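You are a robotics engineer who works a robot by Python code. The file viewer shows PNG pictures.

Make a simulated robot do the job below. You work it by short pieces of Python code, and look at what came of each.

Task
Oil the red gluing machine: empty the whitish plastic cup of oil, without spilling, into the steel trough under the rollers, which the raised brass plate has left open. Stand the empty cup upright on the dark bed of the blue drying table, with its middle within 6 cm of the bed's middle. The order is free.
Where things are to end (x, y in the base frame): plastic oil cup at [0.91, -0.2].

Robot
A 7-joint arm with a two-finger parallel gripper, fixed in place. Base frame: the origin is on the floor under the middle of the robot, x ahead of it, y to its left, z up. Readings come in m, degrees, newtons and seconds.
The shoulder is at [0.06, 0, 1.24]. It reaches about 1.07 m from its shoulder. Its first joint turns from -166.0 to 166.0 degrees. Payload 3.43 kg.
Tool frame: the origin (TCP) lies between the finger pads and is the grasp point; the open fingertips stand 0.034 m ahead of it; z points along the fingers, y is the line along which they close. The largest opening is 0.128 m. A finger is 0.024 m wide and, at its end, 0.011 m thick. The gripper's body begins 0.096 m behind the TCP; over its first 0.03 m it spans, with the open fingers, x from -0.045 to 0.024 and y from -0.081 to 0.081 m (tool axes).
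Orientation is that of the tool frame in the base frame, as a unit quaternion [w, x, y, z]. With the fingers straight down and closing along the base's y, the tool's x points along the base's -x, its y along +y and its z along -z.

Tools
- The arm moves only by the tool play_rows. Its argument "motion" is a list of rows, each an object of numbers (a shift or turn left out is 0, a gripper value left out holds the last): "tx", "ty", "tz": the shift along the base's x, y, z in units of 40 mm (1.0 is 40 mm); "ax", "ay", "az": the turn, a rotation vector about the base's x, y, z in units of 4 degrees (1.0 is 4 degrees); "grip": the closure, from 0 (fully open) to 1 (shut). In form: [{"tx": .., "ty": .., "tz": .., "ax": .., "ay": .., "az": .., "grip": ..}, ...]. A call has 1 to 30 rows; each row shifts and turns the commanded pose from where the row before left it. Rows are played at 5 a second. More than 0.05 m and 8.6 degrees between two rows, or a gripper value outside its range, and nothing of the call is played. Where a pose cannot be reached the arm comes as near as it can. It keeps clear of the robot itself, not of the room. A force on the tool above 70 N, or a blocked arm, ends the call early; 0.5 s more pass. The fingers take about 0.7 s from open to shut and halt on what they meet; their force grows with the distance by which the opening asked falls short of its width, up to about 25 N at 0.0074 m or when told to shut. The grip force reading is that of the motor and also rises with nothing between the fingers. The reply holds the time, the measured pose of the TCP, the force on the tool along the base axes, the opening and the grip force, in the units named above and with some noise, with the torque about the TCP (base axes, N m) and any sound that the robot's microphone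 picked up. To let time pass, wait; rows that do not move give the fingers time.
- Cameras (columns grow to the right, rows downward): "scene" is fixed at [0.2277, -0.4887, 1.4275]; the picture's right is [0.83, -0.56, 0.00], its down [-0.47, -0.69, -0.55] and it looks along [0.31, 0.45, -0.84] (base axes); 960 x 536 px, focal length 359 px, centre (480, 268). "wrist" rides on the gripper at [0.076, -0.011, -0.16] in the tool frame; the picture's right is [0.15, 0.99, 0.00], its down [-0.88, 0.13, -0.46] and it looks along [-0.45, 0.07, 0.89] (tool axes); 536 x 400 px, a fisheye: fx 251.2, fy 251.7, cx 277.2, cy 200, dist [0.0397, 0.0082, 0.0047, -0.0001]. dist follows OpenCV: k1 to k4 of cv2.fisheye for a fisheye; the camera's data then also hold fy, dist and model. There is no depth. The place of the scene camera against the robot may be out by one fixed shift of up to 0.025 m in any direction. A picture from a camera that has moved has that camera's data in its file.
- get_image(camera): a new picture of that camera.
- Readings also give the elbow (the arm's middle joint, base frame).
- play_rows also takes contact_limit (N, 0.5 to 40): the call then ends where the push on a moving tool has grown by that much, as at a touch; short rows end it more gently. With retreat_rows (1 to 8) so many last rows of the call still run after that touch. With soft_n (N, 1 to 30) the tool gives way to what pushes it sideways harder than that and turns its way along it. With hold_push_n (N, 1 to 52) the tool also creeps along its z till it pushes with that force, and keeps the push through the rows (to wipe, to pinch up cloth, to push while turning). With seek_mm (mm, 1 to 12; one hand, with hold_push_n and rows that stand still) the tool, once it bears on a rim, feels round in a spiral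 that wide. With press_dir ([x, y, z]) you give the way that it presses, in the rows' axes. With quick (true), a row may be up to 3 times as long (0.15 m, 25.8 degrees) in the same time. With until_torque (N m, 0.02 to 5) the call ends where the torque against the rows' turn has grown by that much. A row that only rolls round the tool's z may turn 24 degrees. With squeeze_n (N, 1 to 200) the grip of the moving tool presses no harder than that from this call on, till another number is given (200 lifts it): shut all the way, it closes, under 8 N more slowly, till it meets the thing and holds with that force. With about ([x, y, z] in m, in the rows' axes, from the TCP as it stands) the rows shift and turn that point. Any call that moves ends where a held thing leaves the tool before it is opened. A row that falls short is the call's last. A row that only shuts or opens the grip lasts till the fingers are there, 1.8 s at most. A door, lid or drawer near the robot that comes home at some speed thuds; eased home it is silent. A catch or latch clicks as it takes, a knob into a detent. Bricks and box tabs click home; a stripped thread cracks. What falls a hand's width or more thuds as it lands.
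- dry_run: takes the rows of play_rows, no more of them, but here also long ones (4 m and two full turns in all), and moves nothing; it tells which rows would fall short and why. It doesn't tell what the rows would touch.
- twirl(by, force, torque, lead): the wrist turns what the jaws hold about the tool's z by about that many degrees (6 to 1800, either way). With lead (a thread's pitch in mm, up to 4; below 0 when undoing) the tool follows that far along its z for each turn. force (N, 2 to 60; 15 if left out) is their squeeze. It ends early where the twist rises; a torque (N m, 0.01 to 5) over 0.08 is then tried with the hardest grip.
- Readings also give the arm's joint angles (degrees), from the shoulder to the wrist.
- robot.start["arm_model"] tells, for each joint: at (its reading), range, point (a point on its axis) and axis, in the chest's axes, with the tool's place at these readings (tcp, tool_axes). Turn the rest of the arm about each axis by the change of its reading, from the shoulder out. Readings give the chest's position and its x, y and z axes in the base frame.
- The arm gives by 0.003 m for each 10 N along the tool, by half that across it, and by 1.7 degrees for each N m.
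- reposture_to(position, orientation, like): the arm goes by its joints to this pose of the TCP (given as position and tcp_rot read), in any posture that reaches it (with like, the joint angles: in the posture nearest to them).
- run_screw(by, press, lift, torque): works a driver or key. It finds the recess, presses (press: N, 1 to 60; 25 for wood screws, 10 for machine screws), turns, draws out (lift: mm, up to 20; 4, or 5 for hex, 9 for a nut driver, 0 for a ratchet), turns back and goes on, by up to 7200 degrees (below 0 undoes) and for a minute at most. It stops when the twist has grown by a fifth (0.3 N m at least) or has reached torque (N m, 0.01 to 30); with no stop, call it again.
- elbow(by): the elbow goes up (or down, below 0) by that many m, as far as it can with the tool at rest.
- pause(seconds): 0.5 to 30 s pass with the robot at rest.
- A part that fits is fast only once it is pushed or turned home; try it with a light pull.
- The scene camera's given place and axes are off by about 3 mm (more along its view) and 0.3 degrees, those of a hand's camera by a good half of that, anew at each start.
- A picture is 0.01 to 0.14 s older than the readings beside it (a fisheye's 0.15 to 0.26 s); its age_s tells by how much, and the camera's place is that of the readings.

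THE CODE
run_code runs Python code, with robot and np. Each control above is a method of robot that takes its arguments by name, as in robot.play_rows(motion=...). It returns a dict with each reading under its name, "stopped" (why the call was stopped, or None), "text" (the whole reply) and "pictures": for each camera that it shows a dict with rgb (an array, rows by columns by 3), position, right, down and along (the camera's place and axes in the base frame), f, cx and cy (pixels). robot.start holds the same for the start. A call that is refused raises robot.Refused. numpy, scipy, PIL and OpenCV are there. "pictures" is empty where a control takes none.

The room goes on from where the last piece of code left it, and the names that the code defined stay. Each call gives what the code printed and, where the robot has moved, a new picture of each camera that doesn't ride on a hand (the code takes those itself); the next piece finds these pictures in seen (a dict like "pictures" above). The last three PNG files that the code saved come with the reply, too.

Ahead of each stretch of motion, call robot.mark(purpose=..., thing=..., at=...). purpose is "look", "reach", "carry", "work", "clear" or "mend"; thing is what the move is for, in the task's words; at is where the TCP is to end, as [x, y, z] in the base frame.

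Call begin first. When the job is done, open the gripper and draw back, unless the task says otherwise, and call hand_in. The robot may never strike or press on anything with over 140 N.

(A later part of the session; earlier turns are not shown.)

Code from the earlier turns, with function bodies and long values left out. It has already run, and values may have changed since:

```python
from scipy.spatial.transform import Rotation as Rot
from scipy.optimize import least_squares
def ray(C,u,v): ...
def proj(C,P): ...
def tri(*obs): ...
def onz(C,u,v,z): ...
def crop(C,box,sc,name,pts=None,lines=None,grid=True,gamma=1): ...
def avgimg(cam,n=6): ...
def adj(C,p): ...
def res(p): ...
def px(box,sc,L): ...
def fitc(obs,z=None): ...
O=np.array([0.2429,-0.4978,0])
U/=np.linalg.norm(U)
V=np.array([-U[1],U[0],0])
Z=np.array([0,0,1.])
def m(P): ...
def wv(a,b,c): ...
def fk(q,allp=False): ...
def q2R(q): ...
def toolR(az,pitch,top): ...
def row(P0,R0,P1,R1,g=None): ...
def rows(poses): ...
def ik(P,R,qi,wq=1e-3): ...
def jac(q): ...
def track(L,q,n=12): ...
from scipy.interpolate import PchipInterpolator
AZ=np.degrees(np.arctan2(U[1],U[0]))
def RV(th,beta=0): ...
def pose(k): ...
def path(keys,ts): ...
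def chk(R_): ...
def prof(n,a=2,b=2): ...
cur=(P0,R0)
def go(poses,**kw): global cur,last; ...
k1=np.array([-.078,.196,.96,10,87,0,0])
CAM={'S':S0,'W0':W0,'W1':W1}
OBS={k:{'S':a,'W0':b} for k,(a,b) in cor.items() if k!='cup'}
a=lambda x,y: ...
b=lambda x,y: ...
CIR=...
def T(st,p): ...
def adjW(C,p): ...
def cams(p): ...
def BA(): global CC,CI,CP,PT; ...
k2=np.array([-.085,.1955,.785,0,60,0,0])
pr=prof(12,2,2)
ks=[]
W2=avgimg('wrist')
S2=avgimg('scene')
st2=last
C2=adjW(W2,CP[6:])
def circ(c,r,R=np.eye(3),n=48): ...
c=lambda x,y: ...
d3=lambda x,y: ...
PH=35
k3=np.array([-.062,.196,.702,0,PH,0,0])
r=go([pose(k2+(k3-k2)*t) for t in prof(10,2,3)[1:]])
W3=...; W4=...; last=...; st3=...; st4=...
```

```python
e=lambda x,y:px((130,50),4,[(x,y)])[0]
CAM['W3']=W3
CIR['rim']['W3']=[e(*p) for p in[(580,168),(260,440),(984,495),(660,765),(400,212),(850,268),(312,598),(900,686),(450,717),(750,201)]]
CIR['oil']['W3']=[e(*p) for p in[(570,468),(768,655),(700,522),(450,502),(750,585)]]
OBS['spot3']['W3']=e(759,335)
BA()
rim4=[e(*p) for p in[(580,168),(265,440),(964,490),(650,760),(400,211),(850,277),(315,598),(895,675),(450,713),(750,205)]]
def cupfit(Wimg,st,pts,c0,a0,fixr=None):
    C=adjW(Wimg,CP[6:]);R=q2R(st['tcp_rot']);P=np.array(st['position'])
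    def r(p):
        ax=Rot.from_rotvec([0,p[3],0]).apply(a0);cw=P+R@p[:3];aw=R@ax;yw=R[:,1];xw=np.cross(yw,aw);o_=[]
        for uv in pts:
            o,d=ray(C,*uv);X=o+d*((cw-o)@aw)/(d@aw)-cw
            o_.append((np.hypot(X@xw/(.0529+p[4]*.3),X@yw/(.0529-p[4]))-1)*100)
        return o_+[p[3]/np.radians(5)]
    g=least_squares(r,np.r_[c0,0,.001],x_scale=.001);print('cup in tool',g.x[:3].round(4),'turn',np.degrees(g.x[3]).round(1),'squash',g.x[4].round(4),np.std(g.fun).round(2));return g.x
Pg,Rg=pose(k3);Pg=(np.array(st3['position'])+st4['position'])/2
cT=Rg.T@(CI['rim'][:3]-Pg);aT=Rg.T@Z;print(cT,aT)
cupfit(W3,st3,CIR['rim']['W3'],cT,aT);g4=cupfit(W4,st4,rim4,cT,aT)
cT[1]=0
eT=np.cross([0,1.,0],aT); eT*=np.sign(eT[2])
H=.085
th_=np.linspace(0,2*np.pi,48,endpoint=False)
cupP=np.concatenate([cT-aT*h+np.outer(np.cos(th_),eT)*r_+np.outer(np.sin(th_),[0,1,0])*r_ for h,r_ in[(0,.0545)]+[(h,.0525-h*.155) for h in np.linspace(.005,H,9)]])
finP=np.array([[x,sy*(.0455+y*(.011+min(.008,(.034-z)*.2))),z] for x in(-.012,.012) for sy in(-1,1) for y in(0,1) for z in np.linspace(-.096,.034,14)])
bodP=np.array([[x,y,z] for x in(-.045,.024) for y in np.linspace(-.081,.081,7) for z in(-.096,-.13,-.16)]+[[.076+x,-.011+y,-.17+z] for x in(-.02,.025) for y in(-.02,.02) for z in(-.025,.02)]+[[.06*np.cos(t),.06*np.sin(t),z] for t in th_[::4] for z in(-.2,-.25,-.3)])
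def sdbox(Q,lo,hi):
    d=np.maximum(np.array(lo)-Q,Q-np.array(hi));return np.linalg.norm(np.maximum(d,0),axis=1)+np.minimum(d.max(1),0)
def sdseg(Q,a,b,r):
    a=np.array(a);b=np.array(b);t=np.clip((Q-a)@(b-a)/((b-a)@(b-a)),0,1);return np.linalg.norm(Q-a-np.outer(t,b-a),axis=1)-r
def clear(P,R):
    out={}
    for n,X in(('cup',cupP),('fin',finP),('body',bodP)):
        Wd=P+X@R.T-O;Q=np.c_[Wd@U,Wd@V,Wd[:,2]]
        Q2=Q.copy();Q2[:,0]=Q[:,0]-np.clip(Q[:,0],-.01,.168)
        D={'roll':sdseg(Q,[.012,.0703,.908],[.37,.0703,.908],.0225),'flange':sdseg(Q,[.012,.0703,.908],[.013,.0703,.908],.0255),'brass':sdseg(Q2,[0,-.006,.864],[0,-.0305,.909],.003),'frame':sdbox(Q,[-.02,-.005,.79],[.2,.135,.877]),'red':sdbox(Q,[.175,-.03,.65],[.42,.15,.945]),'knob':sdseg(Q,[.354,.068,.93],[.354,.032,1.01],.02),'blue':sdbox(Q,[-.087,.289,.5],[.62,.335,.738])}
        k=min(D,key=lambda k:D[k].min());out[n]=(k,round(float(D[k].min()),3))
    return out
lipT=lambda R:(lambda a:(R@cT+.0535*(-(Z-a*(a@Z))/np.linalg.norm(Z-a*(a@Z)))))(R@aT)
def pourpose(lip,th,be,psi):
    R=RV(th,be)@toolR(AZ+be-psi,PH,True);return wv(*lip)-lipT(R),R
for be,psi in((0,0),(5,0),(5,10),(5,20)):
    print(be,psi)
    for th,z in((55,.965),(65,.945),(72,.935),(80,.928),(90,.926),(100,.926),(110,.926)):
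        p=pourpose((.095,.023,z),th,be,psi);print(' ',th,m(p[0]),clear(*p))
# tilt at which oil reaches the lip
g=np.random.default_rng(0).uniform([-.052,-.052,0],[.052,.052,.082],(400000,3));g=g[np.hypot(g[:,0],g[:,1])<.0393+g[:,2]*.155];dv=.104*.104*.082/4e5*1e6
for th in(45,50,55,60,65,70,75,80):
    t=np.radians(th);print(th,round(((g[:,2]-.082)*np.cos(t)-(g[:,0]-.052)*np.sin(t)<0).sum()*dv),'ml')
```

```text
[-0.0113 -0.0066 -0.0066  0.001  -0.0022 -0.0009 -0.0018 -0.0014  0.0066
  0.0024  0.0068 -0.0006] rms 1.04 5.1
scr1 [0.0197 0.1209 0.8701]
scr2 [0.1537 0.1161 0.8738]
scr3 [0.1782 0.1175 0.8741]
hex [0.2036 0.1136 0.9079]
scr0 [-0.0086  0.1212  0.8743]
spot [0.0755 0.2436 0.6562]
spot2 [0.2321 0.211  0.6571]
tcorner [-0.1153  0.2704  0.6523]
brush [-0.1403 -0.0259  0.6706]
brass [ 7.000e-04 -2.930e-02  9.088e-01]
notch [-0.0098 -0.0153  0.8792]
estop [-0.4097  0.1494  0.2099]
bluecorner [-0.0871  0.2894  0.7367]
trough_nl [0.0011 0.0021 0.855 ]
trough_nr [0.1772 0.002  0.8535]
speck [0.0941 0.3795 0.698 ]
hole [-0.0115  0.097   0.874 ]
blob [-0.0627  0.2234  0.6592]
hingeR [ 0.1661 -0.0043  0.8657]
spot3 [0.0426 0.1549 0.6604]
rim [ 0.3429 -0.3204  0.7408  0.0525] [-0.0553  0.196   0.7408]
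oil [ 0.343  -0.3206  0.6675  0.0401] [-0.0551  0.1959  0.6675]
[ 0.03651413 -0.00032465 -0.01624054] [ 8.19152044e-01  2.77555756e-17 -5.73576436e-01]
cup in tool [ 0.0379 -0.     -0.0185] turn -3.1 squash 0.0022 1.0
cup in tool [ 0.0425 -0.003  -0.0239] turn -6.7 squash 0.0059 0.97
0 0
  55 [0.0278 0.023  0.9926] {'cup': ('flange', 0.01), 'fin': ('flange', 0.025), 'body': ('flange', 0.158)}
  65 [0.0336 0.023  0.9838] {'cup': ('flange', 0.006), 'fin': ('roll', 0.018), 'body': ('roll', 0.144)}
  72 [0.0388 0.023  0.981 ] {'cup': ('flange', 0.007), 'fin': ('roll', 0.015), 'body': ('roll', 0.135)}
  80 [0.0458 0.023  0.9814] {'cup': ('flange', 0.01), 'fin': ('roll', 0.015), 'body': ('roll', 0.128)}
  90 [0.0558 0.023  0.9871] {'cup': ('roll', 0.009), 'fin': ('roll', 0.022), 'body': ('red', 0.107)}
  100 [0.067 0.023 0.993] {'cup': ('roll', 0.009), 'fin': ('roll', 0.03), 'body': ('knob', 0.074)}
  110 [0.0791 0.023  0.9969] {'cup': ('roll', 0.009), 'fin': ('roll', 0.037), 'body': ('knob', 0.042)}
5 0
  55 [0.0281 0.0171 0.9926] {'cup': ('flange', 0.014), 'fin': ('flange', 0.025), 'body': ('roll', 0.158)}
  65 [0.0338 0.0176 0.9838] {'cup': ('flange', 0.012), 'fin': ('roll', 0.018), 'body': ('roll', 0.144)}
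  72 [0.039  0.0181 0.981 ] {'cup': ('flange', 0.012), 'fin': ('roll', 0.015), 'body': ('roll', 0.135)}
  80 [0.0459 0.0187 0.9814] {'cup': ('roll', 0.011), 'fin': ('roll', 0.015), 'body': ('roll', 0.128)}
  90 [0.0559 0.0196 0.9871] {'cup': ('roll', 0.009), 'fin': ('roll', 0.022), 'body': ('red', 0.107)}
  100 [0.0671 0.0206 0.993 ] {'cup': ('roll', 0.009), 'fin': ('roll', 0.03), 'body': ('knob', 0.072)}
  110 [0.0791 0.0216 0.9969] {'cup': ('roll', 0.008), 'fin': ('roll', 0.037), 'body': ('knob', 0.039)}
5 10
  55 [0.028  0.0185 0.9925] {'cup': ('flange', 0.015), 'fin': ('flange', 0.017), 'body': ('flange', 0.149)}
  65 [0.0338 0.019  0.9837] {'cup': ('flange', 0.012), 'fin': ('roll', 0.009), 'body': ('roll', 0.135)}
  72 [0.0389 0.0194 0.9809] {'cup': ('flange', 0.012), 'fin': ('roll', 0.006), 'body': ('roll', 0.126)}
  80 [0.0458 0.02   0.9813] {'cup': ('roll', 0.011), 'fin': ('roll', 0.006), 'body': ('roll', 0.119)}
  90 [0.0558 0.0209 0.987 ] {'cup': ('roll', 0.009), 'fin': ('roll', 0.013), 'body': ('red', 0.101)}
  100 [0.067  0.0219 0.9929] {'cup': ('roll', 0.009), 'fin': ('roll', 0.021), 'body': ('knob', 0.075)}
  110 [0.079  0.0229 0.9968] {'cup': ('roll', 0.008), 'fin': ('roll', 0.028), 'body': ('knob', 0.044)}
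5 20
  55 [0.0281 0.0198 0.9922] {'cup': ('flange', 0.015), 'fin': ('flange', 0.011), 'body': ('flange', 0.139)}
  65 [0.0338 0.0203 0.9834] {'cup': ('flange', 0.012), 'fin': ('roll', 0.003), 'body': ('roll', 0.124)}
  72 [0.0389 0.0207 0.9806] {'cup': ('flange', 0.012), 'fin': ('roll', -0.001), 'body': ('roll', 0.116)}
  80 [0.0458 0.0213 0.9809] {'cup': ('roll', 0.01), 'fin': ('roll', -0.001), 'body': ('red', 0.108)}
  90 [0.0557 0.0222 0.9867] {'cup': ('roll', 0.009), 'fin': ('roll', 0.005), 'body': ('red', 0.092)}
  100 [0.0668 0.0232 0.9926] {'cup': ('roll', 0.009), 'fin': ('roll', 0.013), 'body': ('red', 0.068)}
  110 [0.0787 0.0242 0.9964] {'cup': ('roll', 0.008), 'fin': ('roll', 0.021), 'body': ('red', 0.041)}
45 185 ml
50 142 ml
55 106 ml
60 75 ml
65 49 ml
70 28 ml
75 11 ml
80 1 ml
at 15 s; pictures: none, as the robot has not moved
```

```python
BE=5
pe=pourpose((.088,.024,.985),48,BE,0);ke=[*m(pe[0]),BE,PH,48,BE]
keysB=[list(k3),[-.062,.198,.715,0,PH,0,0],[-.058,.215,.80,-2,PH,5,0],[-.01,.228,.92,-8,PH,17,0],[.025,.19,1.005,-8,PH,25,3],[.03,.10,1.022,-2,PH,34,BE],[ke[0]+.001,ke[1]+.005,ke[2]+.003,BE-.5,PH,47,BE],ke]
Bp=path(keysB,[0,2,7,13,18,23,28,29]);chk(rows(Bp))
for i,p in enumerate(Bp):print(i,m(p[0]),clear(*p))
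pp=[pourpose((u,.024,z),th,BE,0) for th,u,z in((58,.088,.962),(65,.088,.947),(72,.088,.937),(80,.088,.931),(90,.088,.93),(100,.086,.93),(105,.083,.93),(110,.08,.93),(115,.075,.93))]
L=Bp[::2]+[Bp[-1]]+pp
track(L,np.array(last['joint angles']),3);print(len(L)-1,robot.dry_run(motion=rows(L))['text'])
```

```text
29 rows; max step 0.0233 3.36
0 [-0.062  0.196  0.702] {'cup': ('blue', 0.039), 'fin': ('blue', 0.028), 'body': ('blue', 0.057)}
1 [-0.062   0.1967  0.7072] {'cup': ('blue', 0.039), 'fin': ('blue', 0.028), 'body': ('blue', 0.06)}
2 [-0.062  0.198  0.715] {'cup': ('frame', 0.04), 'fin': ('blue', 0.026), 'body': ('blue', 0.066)}
3 [-0.0618  0.2003  0.7266] {'cup': ('frame', 0.031), 'fin': ('blue', 0.024), 'body': ('blue', 0.075)}
4 [-0.0613  0.2037  0.7425] {'cup': ('frame', 0.024), 'fin': ('blue', 0.021), 'body': ('blue', 0.082)}
5 [-0.0604  0.2078  0.7611] {'cup': ('frame', 0.025), 'fin': ('blue', 0.021), 'body': ('blue', 0.088)}
6 [-0.0593  0.2118  0.7808] {'cup': ('frame', 0.027), 'fin': ('blue', 0.025), 'body': ('blue', 0.1)}
7 [-0.058  0.215  0.8  ] {'cup': ('frame', 0.03), 'fin': ('frame', 0.023), 'body': ('frame', 0.099)}
8 [-0.0545  0.2178  0.8191] {'cup': ('frame', 0.031), 'fin': ('frame', 0.025), 'body': ('frame', 0.097)}
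9 [-0.0476  0.2207  0.8393] {'cup': ('frame', 0.032), 'fin': ('frame', 0.026), 'body': ('frame', 0.098)}
10 [-0.0385  0.2235  0.86  ] {'cup': ('frame', 0.038), 'fin': ('frame', 0.027), 'body': ('frame', 0.104)}
11 [-0.0284  0.2258  0.8807] {'cup': ('frame', 0.043), 'fin': ('frame', 0.029), 'body': ('frame', 0.114)}
12 [-0.0185  0.2274  0.9009] {'cup': ('frame', 0.048), 'fin': ('frame', 0.033), 'body': ('flange', 0.121)}
13 [-0.01   0.228  0.92 ] {'cup': ('frame', 0.051), 'fin': ('frame', 0.036), 'body': ('flange', 0.129)}
14 [-0.0019  0.2258  0.9397] {'cup': ('frame', 0.053), 'fin': ('frame', 0.044), 'body': ('flange', 0.139)}
15 [0.0068 0.2198 0.9604] {'cup': ('frame', 0.057), 'fin': ('frame', 0.058), 'body': ('flange', 0.149)}
16 [0.015  0.2111 0.9798] {'cup': ('frame', 0.065), 'fin': ('flange', 0.066), 'body': ('flange', 0.155)}
17 [0.0214 0.2008 0.9955] {'cup': ('frame', 0.072), 'fin': ('flange', 0.066), 'body': ('flange', 0.161)}
18 [0.025 0.19  1.005] {'cup': ('flange', 0.068), 'fin': ('flange', 0.065), 'body': ('flange', 0.166)}
19 [0.0266 0.1765 1.0104] {'cup': ('flange', 0.061), 'fin': ('flange', 0.061), 'body': ('flange', 0.168)}
20 [0.028  0.1586 1.0151] {'cup': ('flange', 0.051), 'fin': ('flange', 0.057), 'body': ('flange', 0.169)}
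21 [0.0291 0.1385 1.0187] {'cup': ('flange', 0.043), 'fin': ('flange', 0.056), 'body': ('flange', 0.171)}
22 [0.0298 0.1183 1.0211] {'cup': ('roll', 0.036), 'fin': ('flange', 0.057), 'body': ('flange', 0.172)}
23 [0.03  0.1   1.022] {'cup': ('roll', 0.031), 'fin': ('flange', 0.059), 'body': ('flange', 0.173)}
24 [0.0291 0.0824 1.0209] {'cup': ('roll', 0.026), 'fin': ('flange', 0.063), 'body': ('flange', 0.173)}
25 [0.0268 0.0642 1.0182] {'cup': ('roll', 0.023), 'fin': ('flange', 0.057), 'body': ('flange', 0.173)}
26 [0.0239 0.0469 1.0146] {'cup': ('flange', 0.02), 'fin': ('flange', 0.047), 'body': ('flange', 0.172)}
27 [0.0211 0.0326 1.0106] {'cup': ('flange', 0.02), 'fin': ('flange', 0.041), 'body': ('flange', 0.171)}
28 [0.0192 0.0229 1.0072] {'cup': ('flange', 0.021), 'fin': ('flange', 0.038), 'body': ('flange', 0.17)}
29 [0.0182 0.0179 1.0042] {'cup': ('flange', 0.022), 'fin': ('flange', 0.036), 'body': ('flange', 0.168)}
1 [-24.  61. 146. 128.  26. -75.  81.] margin 1.0 elbow [0.4  0.13 1.  ] wrist [ 0.19 -0.17  0.86] d 0.44
2 [-26.  63. 143. 132.  23. -75.  84.] margin 4.0 elbow [0.4  0.14 1.01] wrist [ 0.2  -0.17  0.89] d 0.41
3 [-27.  67. 139. 137.  15. -75.  88.] margin 8.0 elbow [0.42 0.15 1.04] wrist [ 0.22 -0.16  0.94] d 0.38
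4 [-27.  71. 133. 142.   5. -75.  92.] margin 5.0 elbow [0.43 0.16 1.07] wrist [ 0.23 -0.17  0.99] d 0.35
5 [-26.  77. 124. 144. -10. -72.  95.] margin 3.0 elbow [0.45 0.16 1.12] wrist [ 0.26 -0.18  1.04] d 0.34
6 [-25.  84. 115. 143. -26. -68.  98.] margin 4.0 elbow [0.47 0.15 1.18] wrist [ 0.3  -0.19  1.09] d 0.34
7 [-23.  89. 108. 142. -40. -66. 101.] margin 5.0 elbow [0.48 0.13 1.22] wrist [ 0.32 -0.21  1.14] d 0.35
8 [-19.  94. 101. 139. -52. -67. 102.] margin 8.0 elbow [0.48 0.11 1.26] wrist [ 0.33 -0.24  1.19] d 0.37
9 [-16.  95.  96. 136. -61. -68. 103.] margin 11.0 elbow [0.49 0.08 1.28] wrist [ 0.33 -0.27  1.22] d 0.38
10 [-10.  96.  94. 134. -66. -72. 100.] margin 13.0 elbow [0.49 0.04 1.28] wrist [ 0.32 -0.31  1.24] d 0.4
11 [ -3.  97.  92. 130. -71. -77.  95.] margin 17.0 elbow [ 0.49 -0.02  1.29] wrist [ 0.29 -0.35  1.25] d 0.42
12 [  4.  97.  91. 125. -76. -80.  92.] margin 22.0 elbow [ 0.49 -0.07  1.29] wrist [ 0.27 -0.39  1.26] d 0.45
13 [ 11.  96.  91. 120. -82. -84.  90.] margin 27.0 elbow [ 0.48 -0.12  1.29] wrist [ 0.26 -0.44  1.26] d 0.48
14 [ 15.  96.  92. 115. -86. -86.  89.] margin 28.0 elbow [ 0.47 -0.15  1.28] wrist [ 0.25 -0.47  1.26] d 0.51
15 [ 16.  95.  92. 114. -87. -86.  89.] margin 29.0 elbow [ 0.46 -0.16  1.28] wrist [ 0.25 -0.48  1.25] d 0.51
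16 [ 17.  93.  92. 107. -95. -88.  97.] margin 27.0 elbow [ 0.46 -0.17  1.26] wrist [ 0.28 -0.51  1.24] d 0.56
17 [  18.   91.   92.  100. -101.  -90.  101.] margin 25.0 elbow [ 0.46 -0.18  1.25] wrist [ 0.31 -0.53  1.23] d 0.59
18 [  20.   90.   92.   94. -106.  -93.  106.] margin 22.0 elbow [ 0.45 -0.19  1.24] wrist [ 0.34 -0.55  1.22] d 0.62
19 [  22.   89.   92.   86. -112.  -97.  111.] margin 18.0 elbow [ 0.45 -0.2   1.23] wrist [ 0.37 -0.58  1.21] d 0.66
20 [  26.   88.   93.   75. -119. -104.  117.] margin 11.0 elbow [ 0.43 -0.23  1.22] wrist [ 0.4  -0.61  1.2 ] d 0.7
21 [  30.   87.   94.   62. -126. -111.  122.] margin 4.0 elbow [ 0.41 -0.25  1.21] wrist [ 0.43 -0.64  1.17] d 0.74
22 [  33.   86.   96.   56. -130. -115.  124.] margin -0.0 elbow [ 0.4  -0.27  1.21] wrist [ 0.45 -0.65  1.16] d 0.76
23 [  36.   86.   97.   49. -133. -119.  127.] margin -4.0 elbow [ 0.39 -0.28  1.2 ] wrist [ 0.46 -0.66  1.14] d 0.78
24 [  38.   85.   99.   43. -136. -124.  129.] margin -9.0 elbow [ 0.37 -0.3   1.19] wrist [ 0.47 -0.67  1.13] d 0.79
24 every row is in reach
at 15 s; pictures: scene
```

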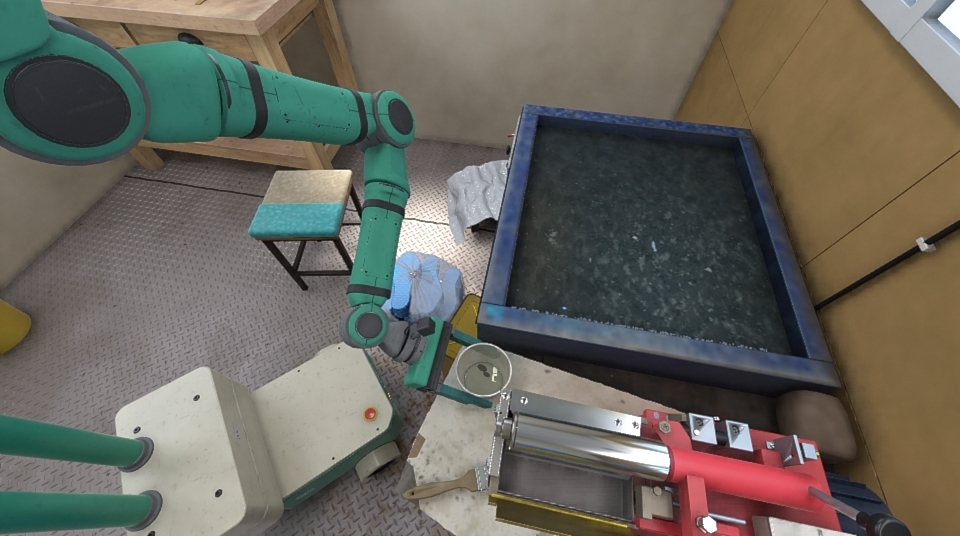

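```python
robot.mark(purpose='carry',thing='plastic oil cup',at=pe[0].round(4).tolist())
r=go(Bp[1:20],squeeze_n=12)
W5=avgimg('wrist');st5=last;S5=avgimg('scene')
def rimw(P,R): return P+(cT+np.outer(np.cos(th_[::3]),eT)*.0529+np.outer(np.sin(th_[::3]),[0,1,0])*.0529)@R.T
def stp(st): return np.array(st['position']),q2R(st['tcp_rot'])
crop(adjW(W5,CP[6:]),(0,0,536,300),3,'w1.png',pts=rimw(*stp(st5)))
```

```text
19 rows; max step 0.0233 2.58
t: 19.0
position: [0.3866, -0.3905, 1.0109]
tcp_rot: [0.145, 0.877, -0.41, 0.206]
contact_force: [-0.3, -0.1, -1.3]
ft_torque: [-0.04, 0.01, 0.01]
finger_gap: 0.0912
grip_force: 13.4
joint angles: [-11.5, 108.0, 102.3, 135.2, -64.4, -57.4, 95.3]
elbow: [0.475, 0.048, 1.3643]
joints allow a turn about the tool's z of: [50.0, -300.0]
chest position: [0.0597, 0.0005, 1.2406]
chest axes: [[1.0, 0.002, 0.0], [-0.002, 1.0, 0.0], [0.0, 0.0, 1.0]]
err [-0.0002  0.0018  0.0005] [ 0.   -0.07  0.22] stopped None
at 19 s; pictures: scene, w1.png
```

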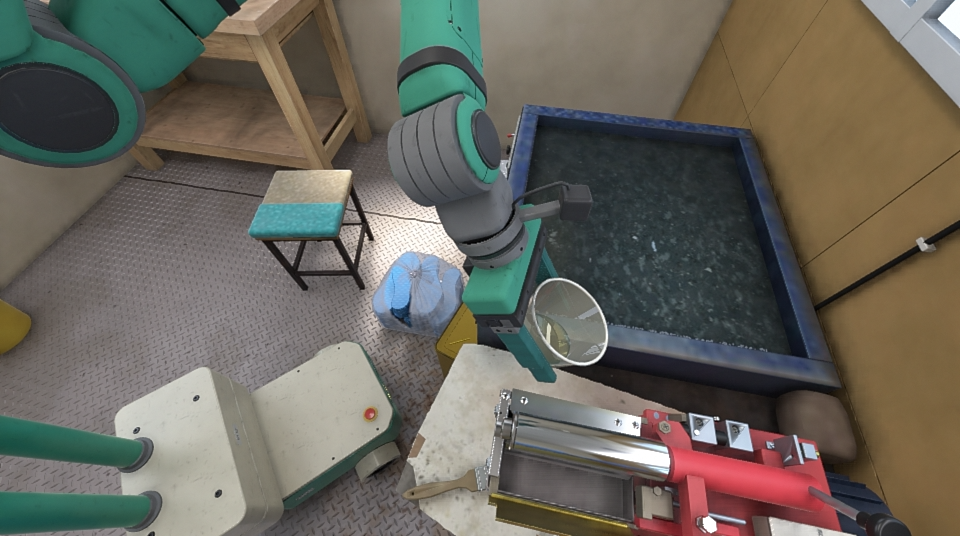

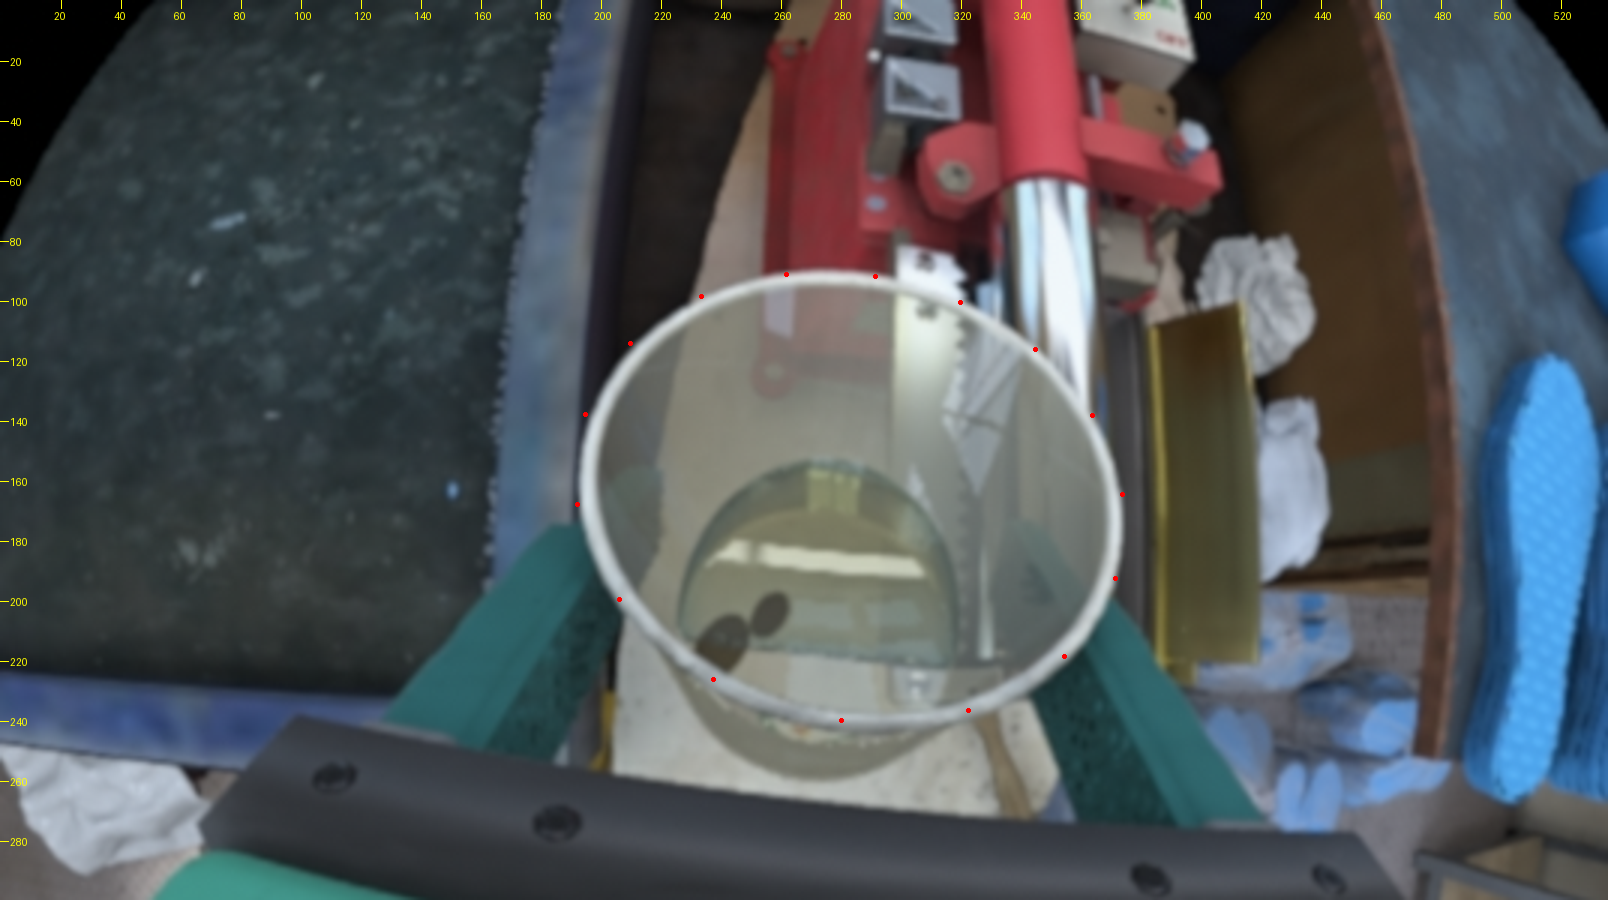

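```python
p55=pourpose((.088,.024,.972),55,BE,0)
robot.mark(purpose='carry',thing='plastic oil cup',at=p55[0].round(4).tolist())
r=go(Bp[20:29]+[pourpose((.088,.025,.983),50,BE,0),pourpose((.088,.024,.976),53,BE,0),p55])
W6=avgimg('wrist');st6=last;S6=avgimg('scene')
def ln(a,b,n=12): return np.array([wv(*(np.array(a)*(1-t)+np.array(b)*t)) for t in np.linspace(0,1,n)])
def TR(st):
    P,R=stp(st);l=m(P+lipT(R))
    return [ln((0,.001,.853),(.177,.001,.853)),ln((.177,.001,.853),(.177,.05,.853)),ln((.012,.0485,.908),(.2,.0485,.908)),ln((0,-.0305,.908),(.166,-.0305,.908)),ln(l,(l[0],l[1],.81))]
crop(adjW(W6,CP[6:]),(150,0,420,270),4,'w1.png',pts=rimw(*stp(st6)),lines=TR(st6))
crop(W6,(190,0,370,180),6,'w0.png',gamma=.8)
crop(adj(S6,CP[:6]),(420,370,720,536),4,'s0.png',pts=rimw(*stp(st6)),lines=TR(st6))
```

```text
12 rows; max step 0.0204 3.36
t: 21.8
position: [0.2697, -0.4998, 0.9978]
tcp_rot: [0.001, 0.939, -0.344, -0.002]
contact_force: [0.5, 0.7, -0.2]
ft_torque: [0.03, 0.0, -0.02]
finger_gap: 0.0912
grip_force: 13.3
joint angles: [17.5, 101.5, 98.3, 109.4, -98.4, -78.3, 95.2]
elbow: [0.4546, -0.1658, 1.3189]
joints allow a turn about the tool's z of: [70.0, -220.0]
chest position: [0.06, -0.0006, 1.2401]
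chest axes: [[1.0, -0.0003, 0.0001], [0.0003, 1.0, 0.0001], [-0.0001, -0.0001, 1.0]]
err [-0.0009  0.0001 -0.0018] [-0.03  0.25 -0.08] stopped None
at 23 s; pictures: scene, w1.png, w0.png, s0.png
```

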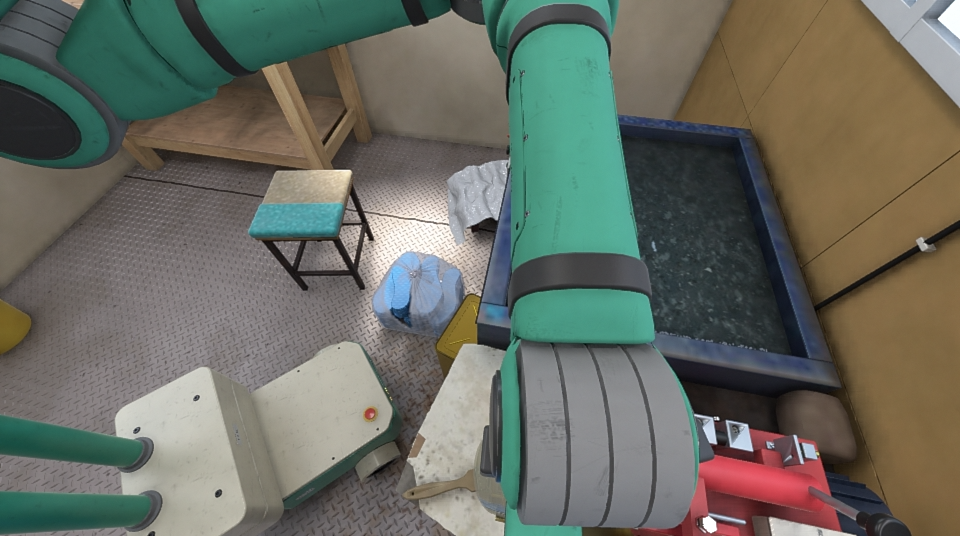

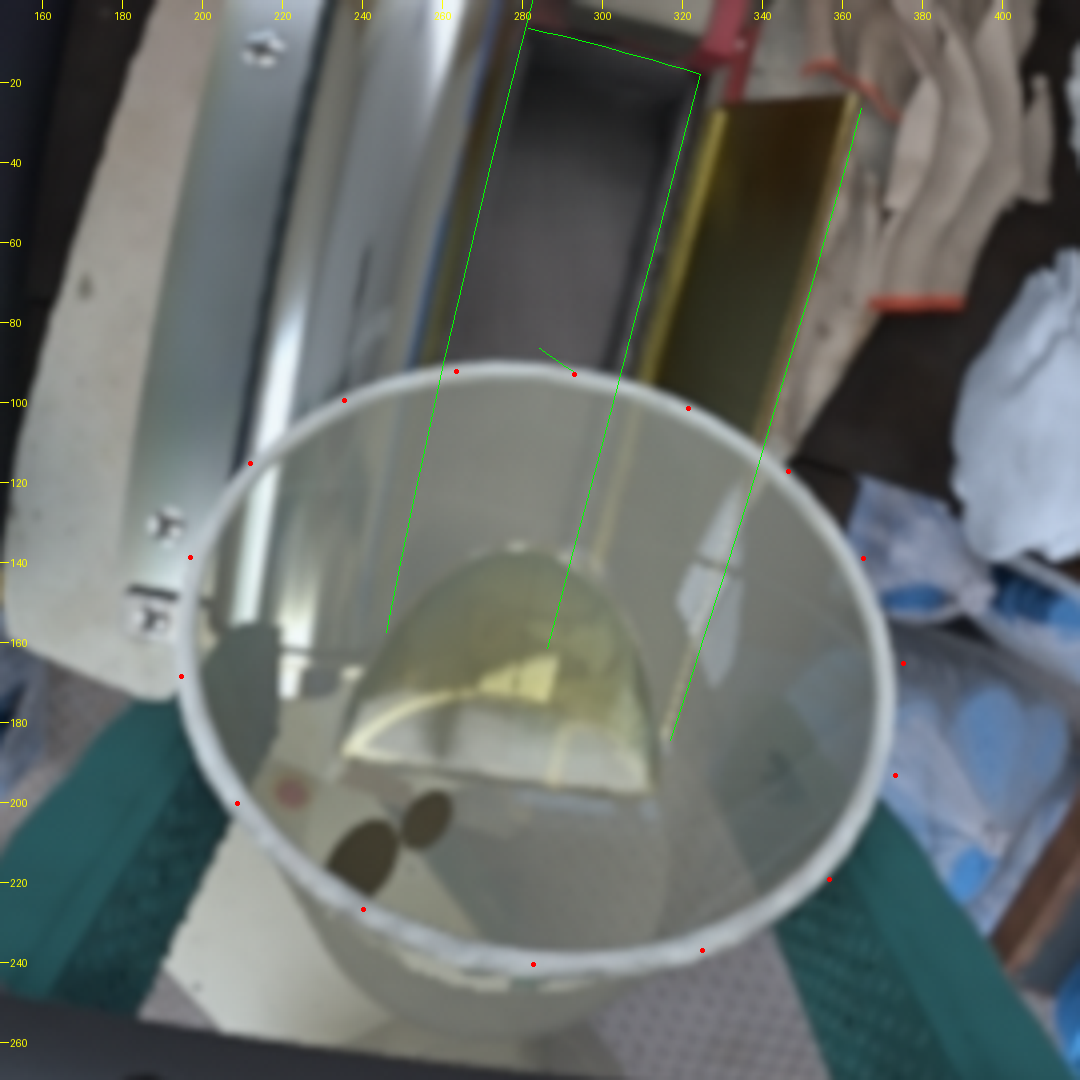

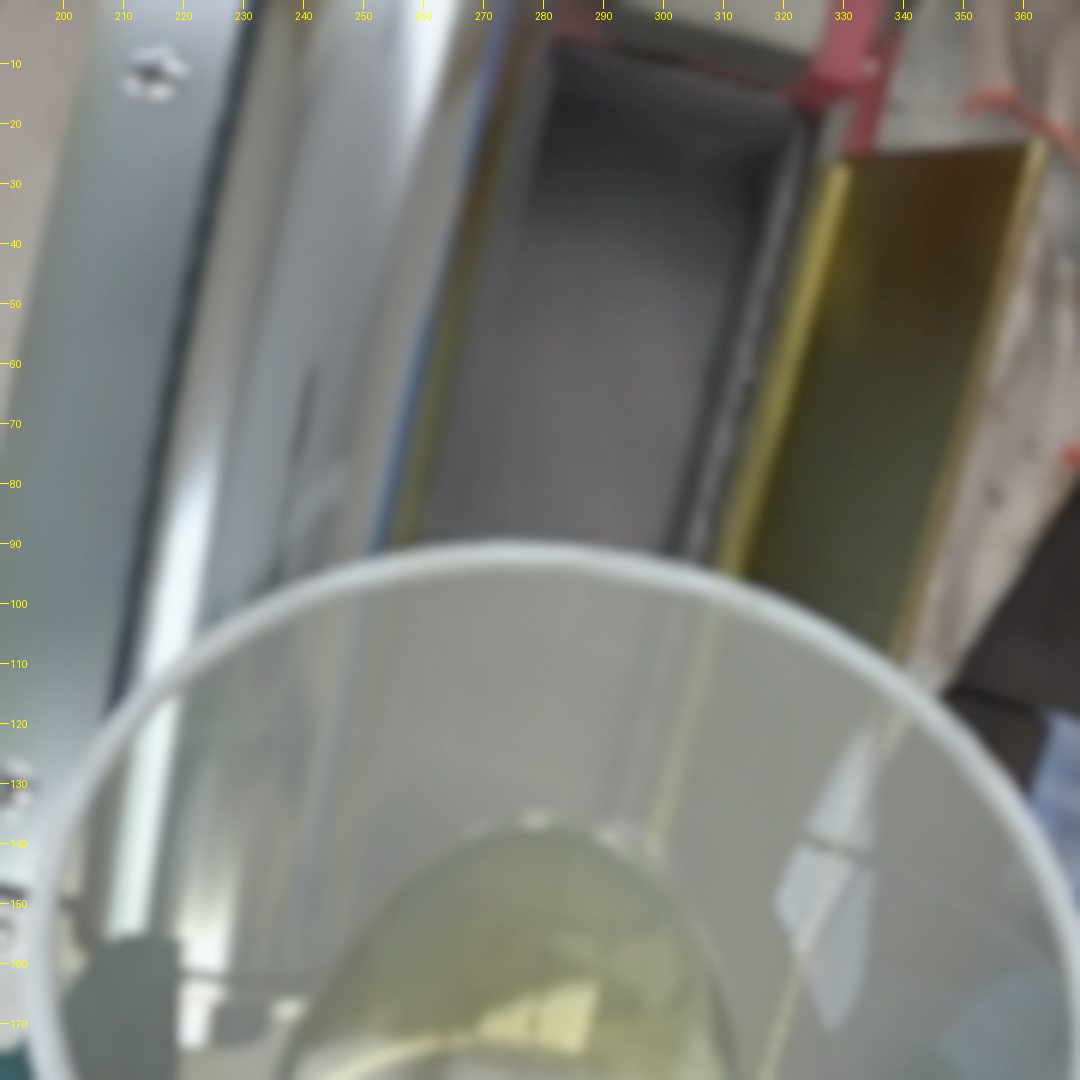

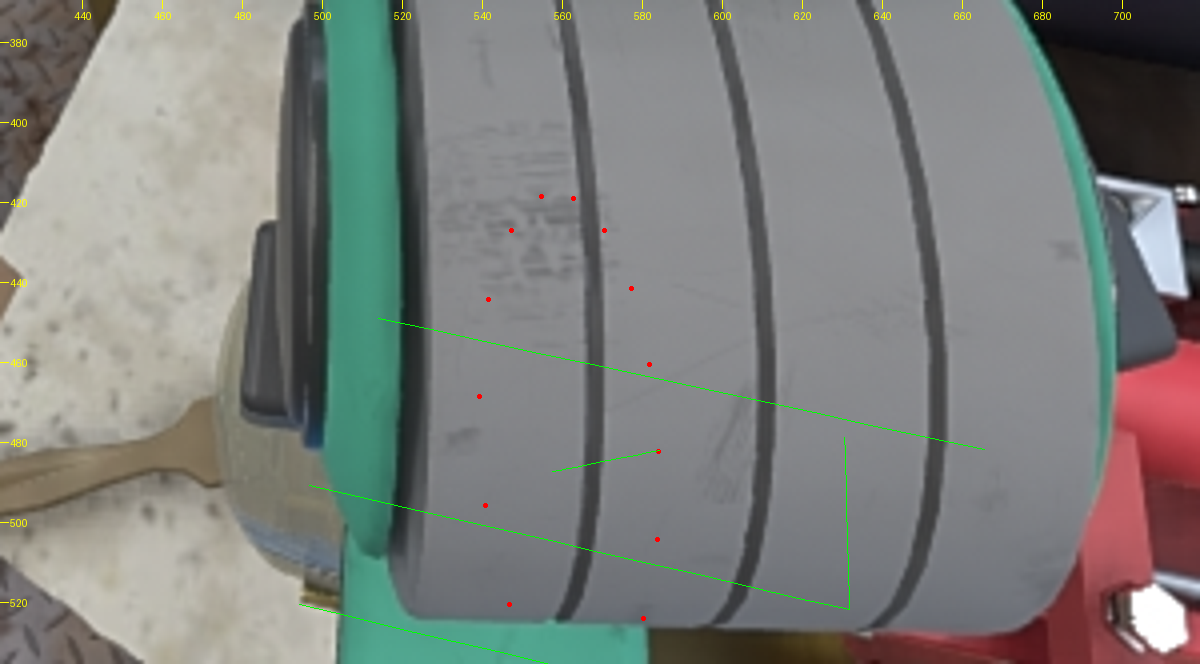

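```python
TH=[55,60,65,72,80,90,100,112]
fu=PchipInterpolator(TH,[.088,.094,.098,.10,.10,.097,.089,.076]);fz=PchipInterpolator(TH,[.972,.959,.948,.938,.932,.930,.930,.931])
fv=PchipInterpolator(TH,[.024,.023,.022,.022,.022,.0225,.023,.023]);fb=PchipInterpolator(TH,[5,5,5,5,5,6,9,14])
PP=lambda th:pourpose((float(fu(th)),float(fv(th)),float(fz(th))),th,float(fb(th)),0)
ths=[56.5,58.5,61,63.5,65.5,67.5,69]+list(np.arange(70.3,83.4,1.3))+[85,87,89,91,93,95]
for th in ths[::3]+[100,105,110,112]:print(round(th,1),m(PP(th)[0]),clear(*PP(th)))
print(robot.dry_run(motion=rows([cur]+[PP(t) for t in range(58,113,3)]))['text'])
robot.mark(purpose='work',thing='pour the oil from the plastic cup into the steel trough',at=PP(110)[0].round(4).tolist())
r=go([PP(t) for t in ths])
W7=robot.get_image(camera='wrist')['pictures']['wrist'];st7=last;S7=robot.get_image(camera='scene')['pictures']['scene']
crop(adjW(W7,CP[6:]),(130,0,430,270),4,'w1.png',gamma=.8)
crop(adj(S7,CP[:6]),(460,390,700,536),5,'s0.png')
```

```text
56.5 [0.0238 0.0179 0.9972] {'cup': ('flange', 0.019), 'fin': ('flange', 0.03), 'body': ('flange', 0.162)}
63.5 [0.035  0.0167 0.9881] {'cup': ('flange', 0.014), 'fin': ('roll', 0.022), 'body': ('roll', 0.149)}
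69 [0.0412 0.0169 0.9846] {'cup': ('flange', 0.014), 'fin': ('roll', 0.018), 'body': ('roll', 0.142)}
72.9 [0.0447 0.0172 0.984 ] {'cup': ('flange', 0.015), 'fin': ('roll', 0.018), 'body': ('roll', 0.138)}
76.8 [0.048  0.0175 0.9843] {'cup': ('roll', 0.016), 'fin': ('roll', 0.018), 'body': ('roll', 0.134)}
80.7 [0.0516 0.0178 0.9858] {'cup': ('roll', 0.014), 'fin': ('roll', 0.02), 'body': ('red', 0.129)}
85 [0.0548 0.0181 0.9881] {'cup': ('roll', 0.013), 'fin': ('roll', 0.022), 'body': ('red', 0.122)}
91 [0.0586 0.0185 0.9918] {'cup': ('roll', 0.013), 'fin': ('roll', 0.027), 'body': ('knob', 0.108)}
100 [0.0613 0.0186 0.997 ] {'cup': ('roll', 0.012), 'fin': ('roll', 0.034), 'body': ('knob', 0.081)}
105 [0.0624 0.0188 0.9994] {'cup': ('roll', 0.012), 'fin': ('roll', 0.038), 'body': ('knob', 0.07)}
110 [0.0629 0.0194 1.0016] {'cup': ('roll', 0.013), 'fin': ('flange', 0.041), 'body': ('red', 0.06)}
112 [0.0629 0.0197 1.0024] {'cup': ('roll', 0.013), 'fin': ('flange', 0.042), 'body': ('red', 0.054)}
every row is in reach
24 rows; max step 0.0051 2.5
t: 28.2
position: [0.2975, -0.5265, 0.9937]
tcp_rot: [-0.109, 0.889, -0.305, -0.323]
contact_force: [0.9, 0.3, -0.6]
ft_torque: [-0.02, 0.02, -0.01]
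finger_gap: 0.0912
grip_force: 13.3
joint angles: [28.3, 89.7, 97.6, 67.8, -126.7, -104.0, 120.1]
elbow: [0.4267, -0.2386, 1.2331]
joints allow a turn about the tool's z of: [50.0, -310.0]
chest position: [0.06, 0.0002, 1.2406]
chest axes: [[1.0, 0.002, 0.0], [-0.002, 1.0, 0.0001], [0.0, -0.0001, 1.0]]
err [-0.0009  0.0009 -0.0006] [-0.22  0.01  0.1 ] stopped None
at 29 s; pictures: scene, w1.png, s0.png
```

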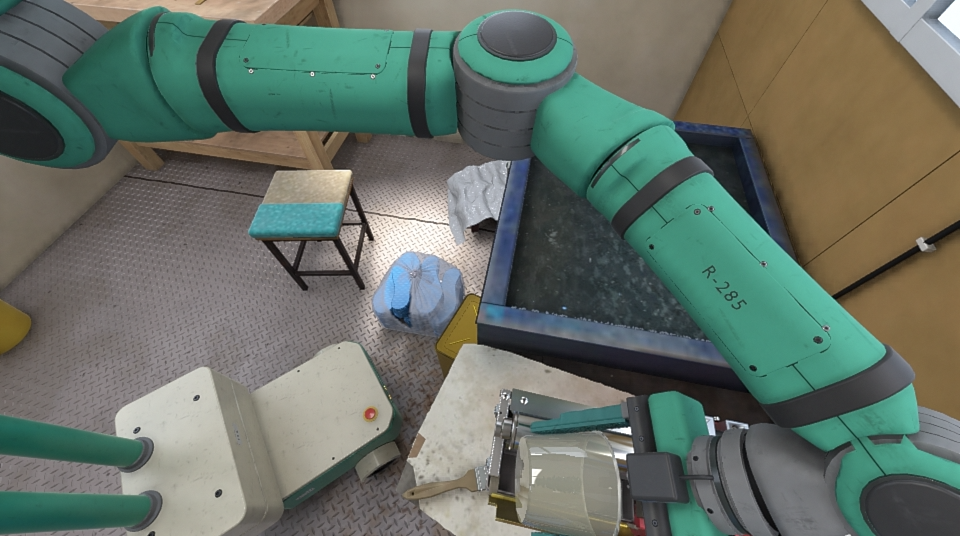

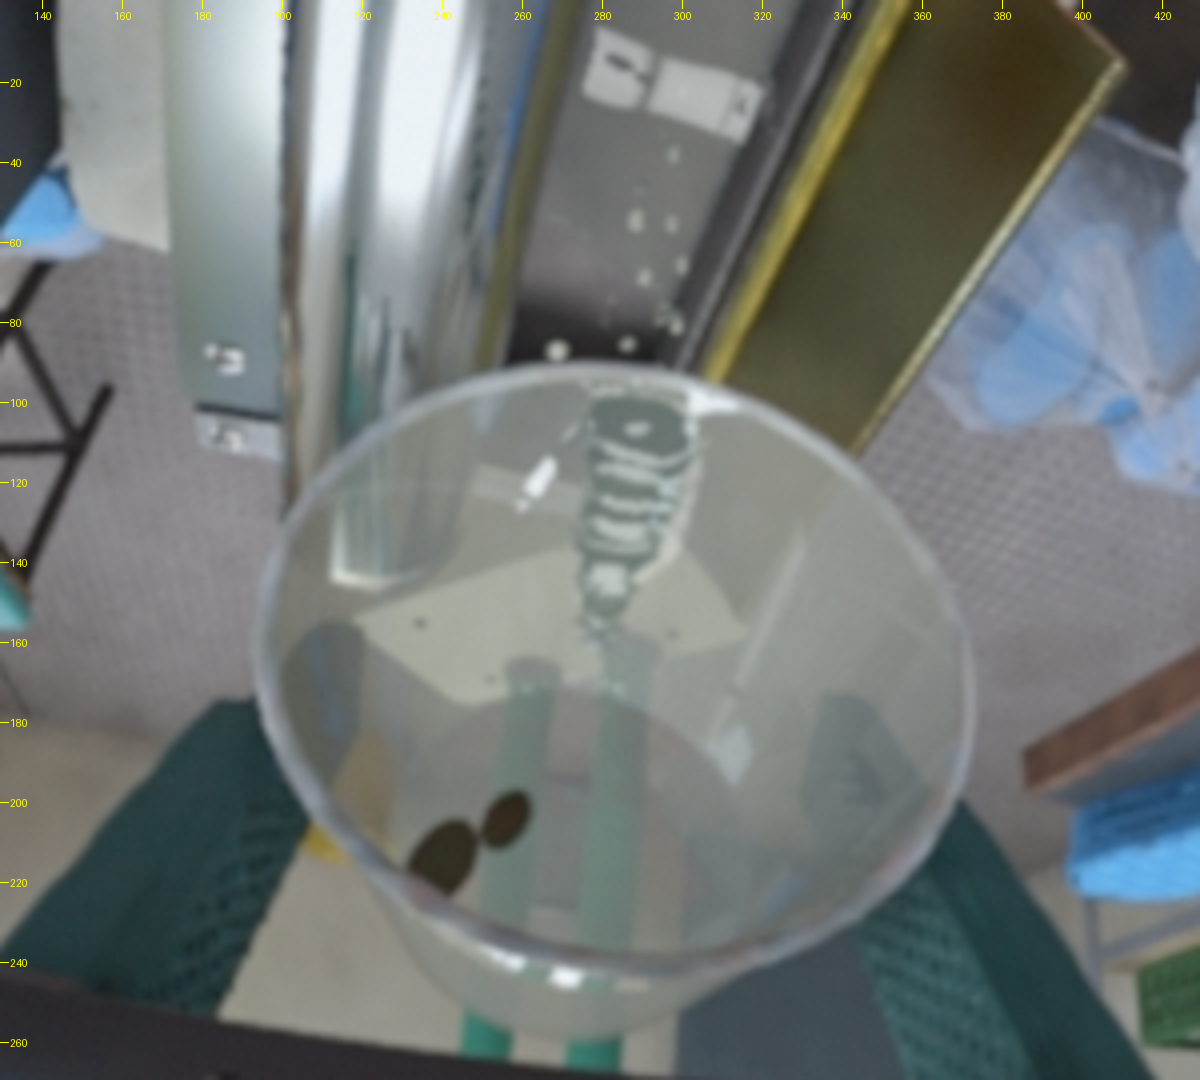

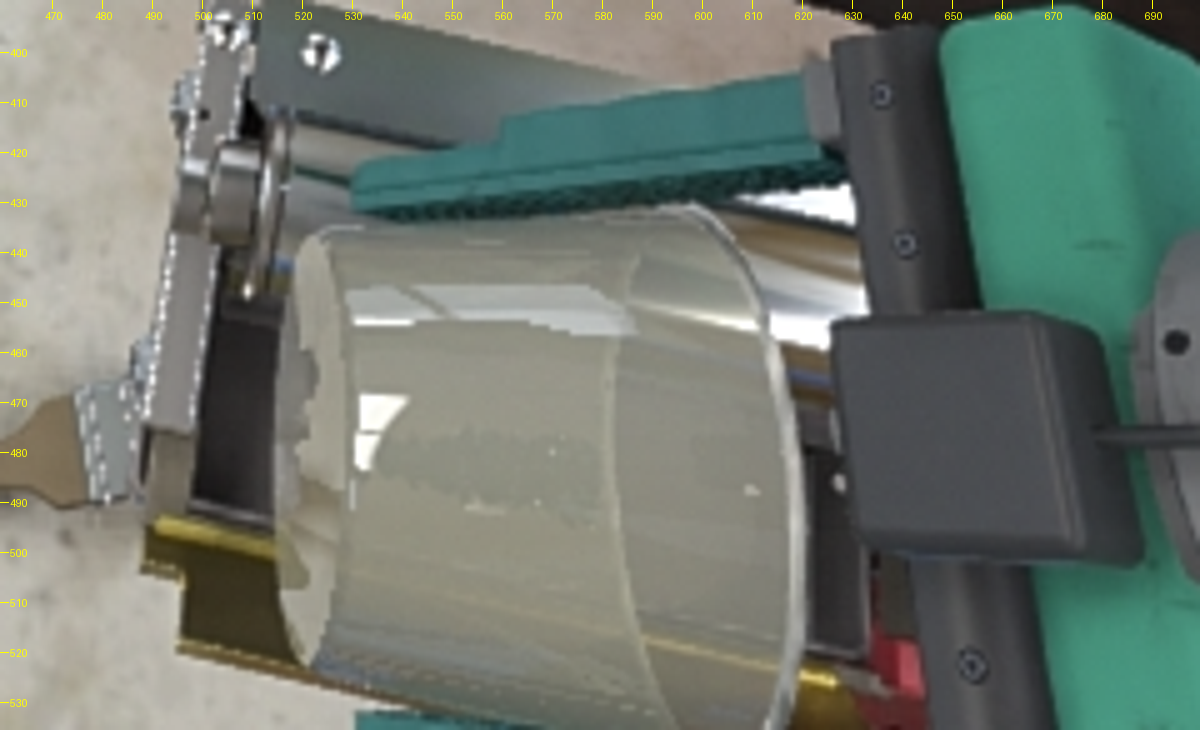

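```python
r=go([PP(t) for t in [96.5,98.5,101,103.5,106,108,110,111.3,112]]+[PP(112)]*15)
W8=robot.get_image(camera='wrist')['pictures']['wrist'];st8=last
crop(adjW(W8,CP[6:]),(130,0,430,270),4,'w1.png',gamma=.8)
```

```text
24 rows; max step 0.0014 2.7
t: 37.6
position: [0.3004, -0.5282, 1.0024]
tcp_rot: [-0.126, 0.847, -0.236, -0.46]
contact_force: [-0.3, -0.2, 0.1]
mean force: [-0.15, 0.03, -0.25]
ft_torque: [0.0, 0.04, -0.02]
finger_gap: 0.0912
grip_force: 12.9
joint angles: [31.8, 84.5, 96.2, 52.7, -137.4, -114.4, 119.0]
elbow: [0.4036, -0.2609, 1.1934]
joints allow a turn about the tool's z of: [50.0, -300.0]
chest position: [0.0601, 0.0002, 1.2406]
chest axes: [[1.0, 0.0015, 0.0], [-0.0015, 1.0, 0.0001], [0.0, -0.0001, 1.0]]
err [-0.0009  0.0003  0.    ] [-0.2   0.07  0.14] stopped None
at 38 s; pictures: scene, w1.png
```

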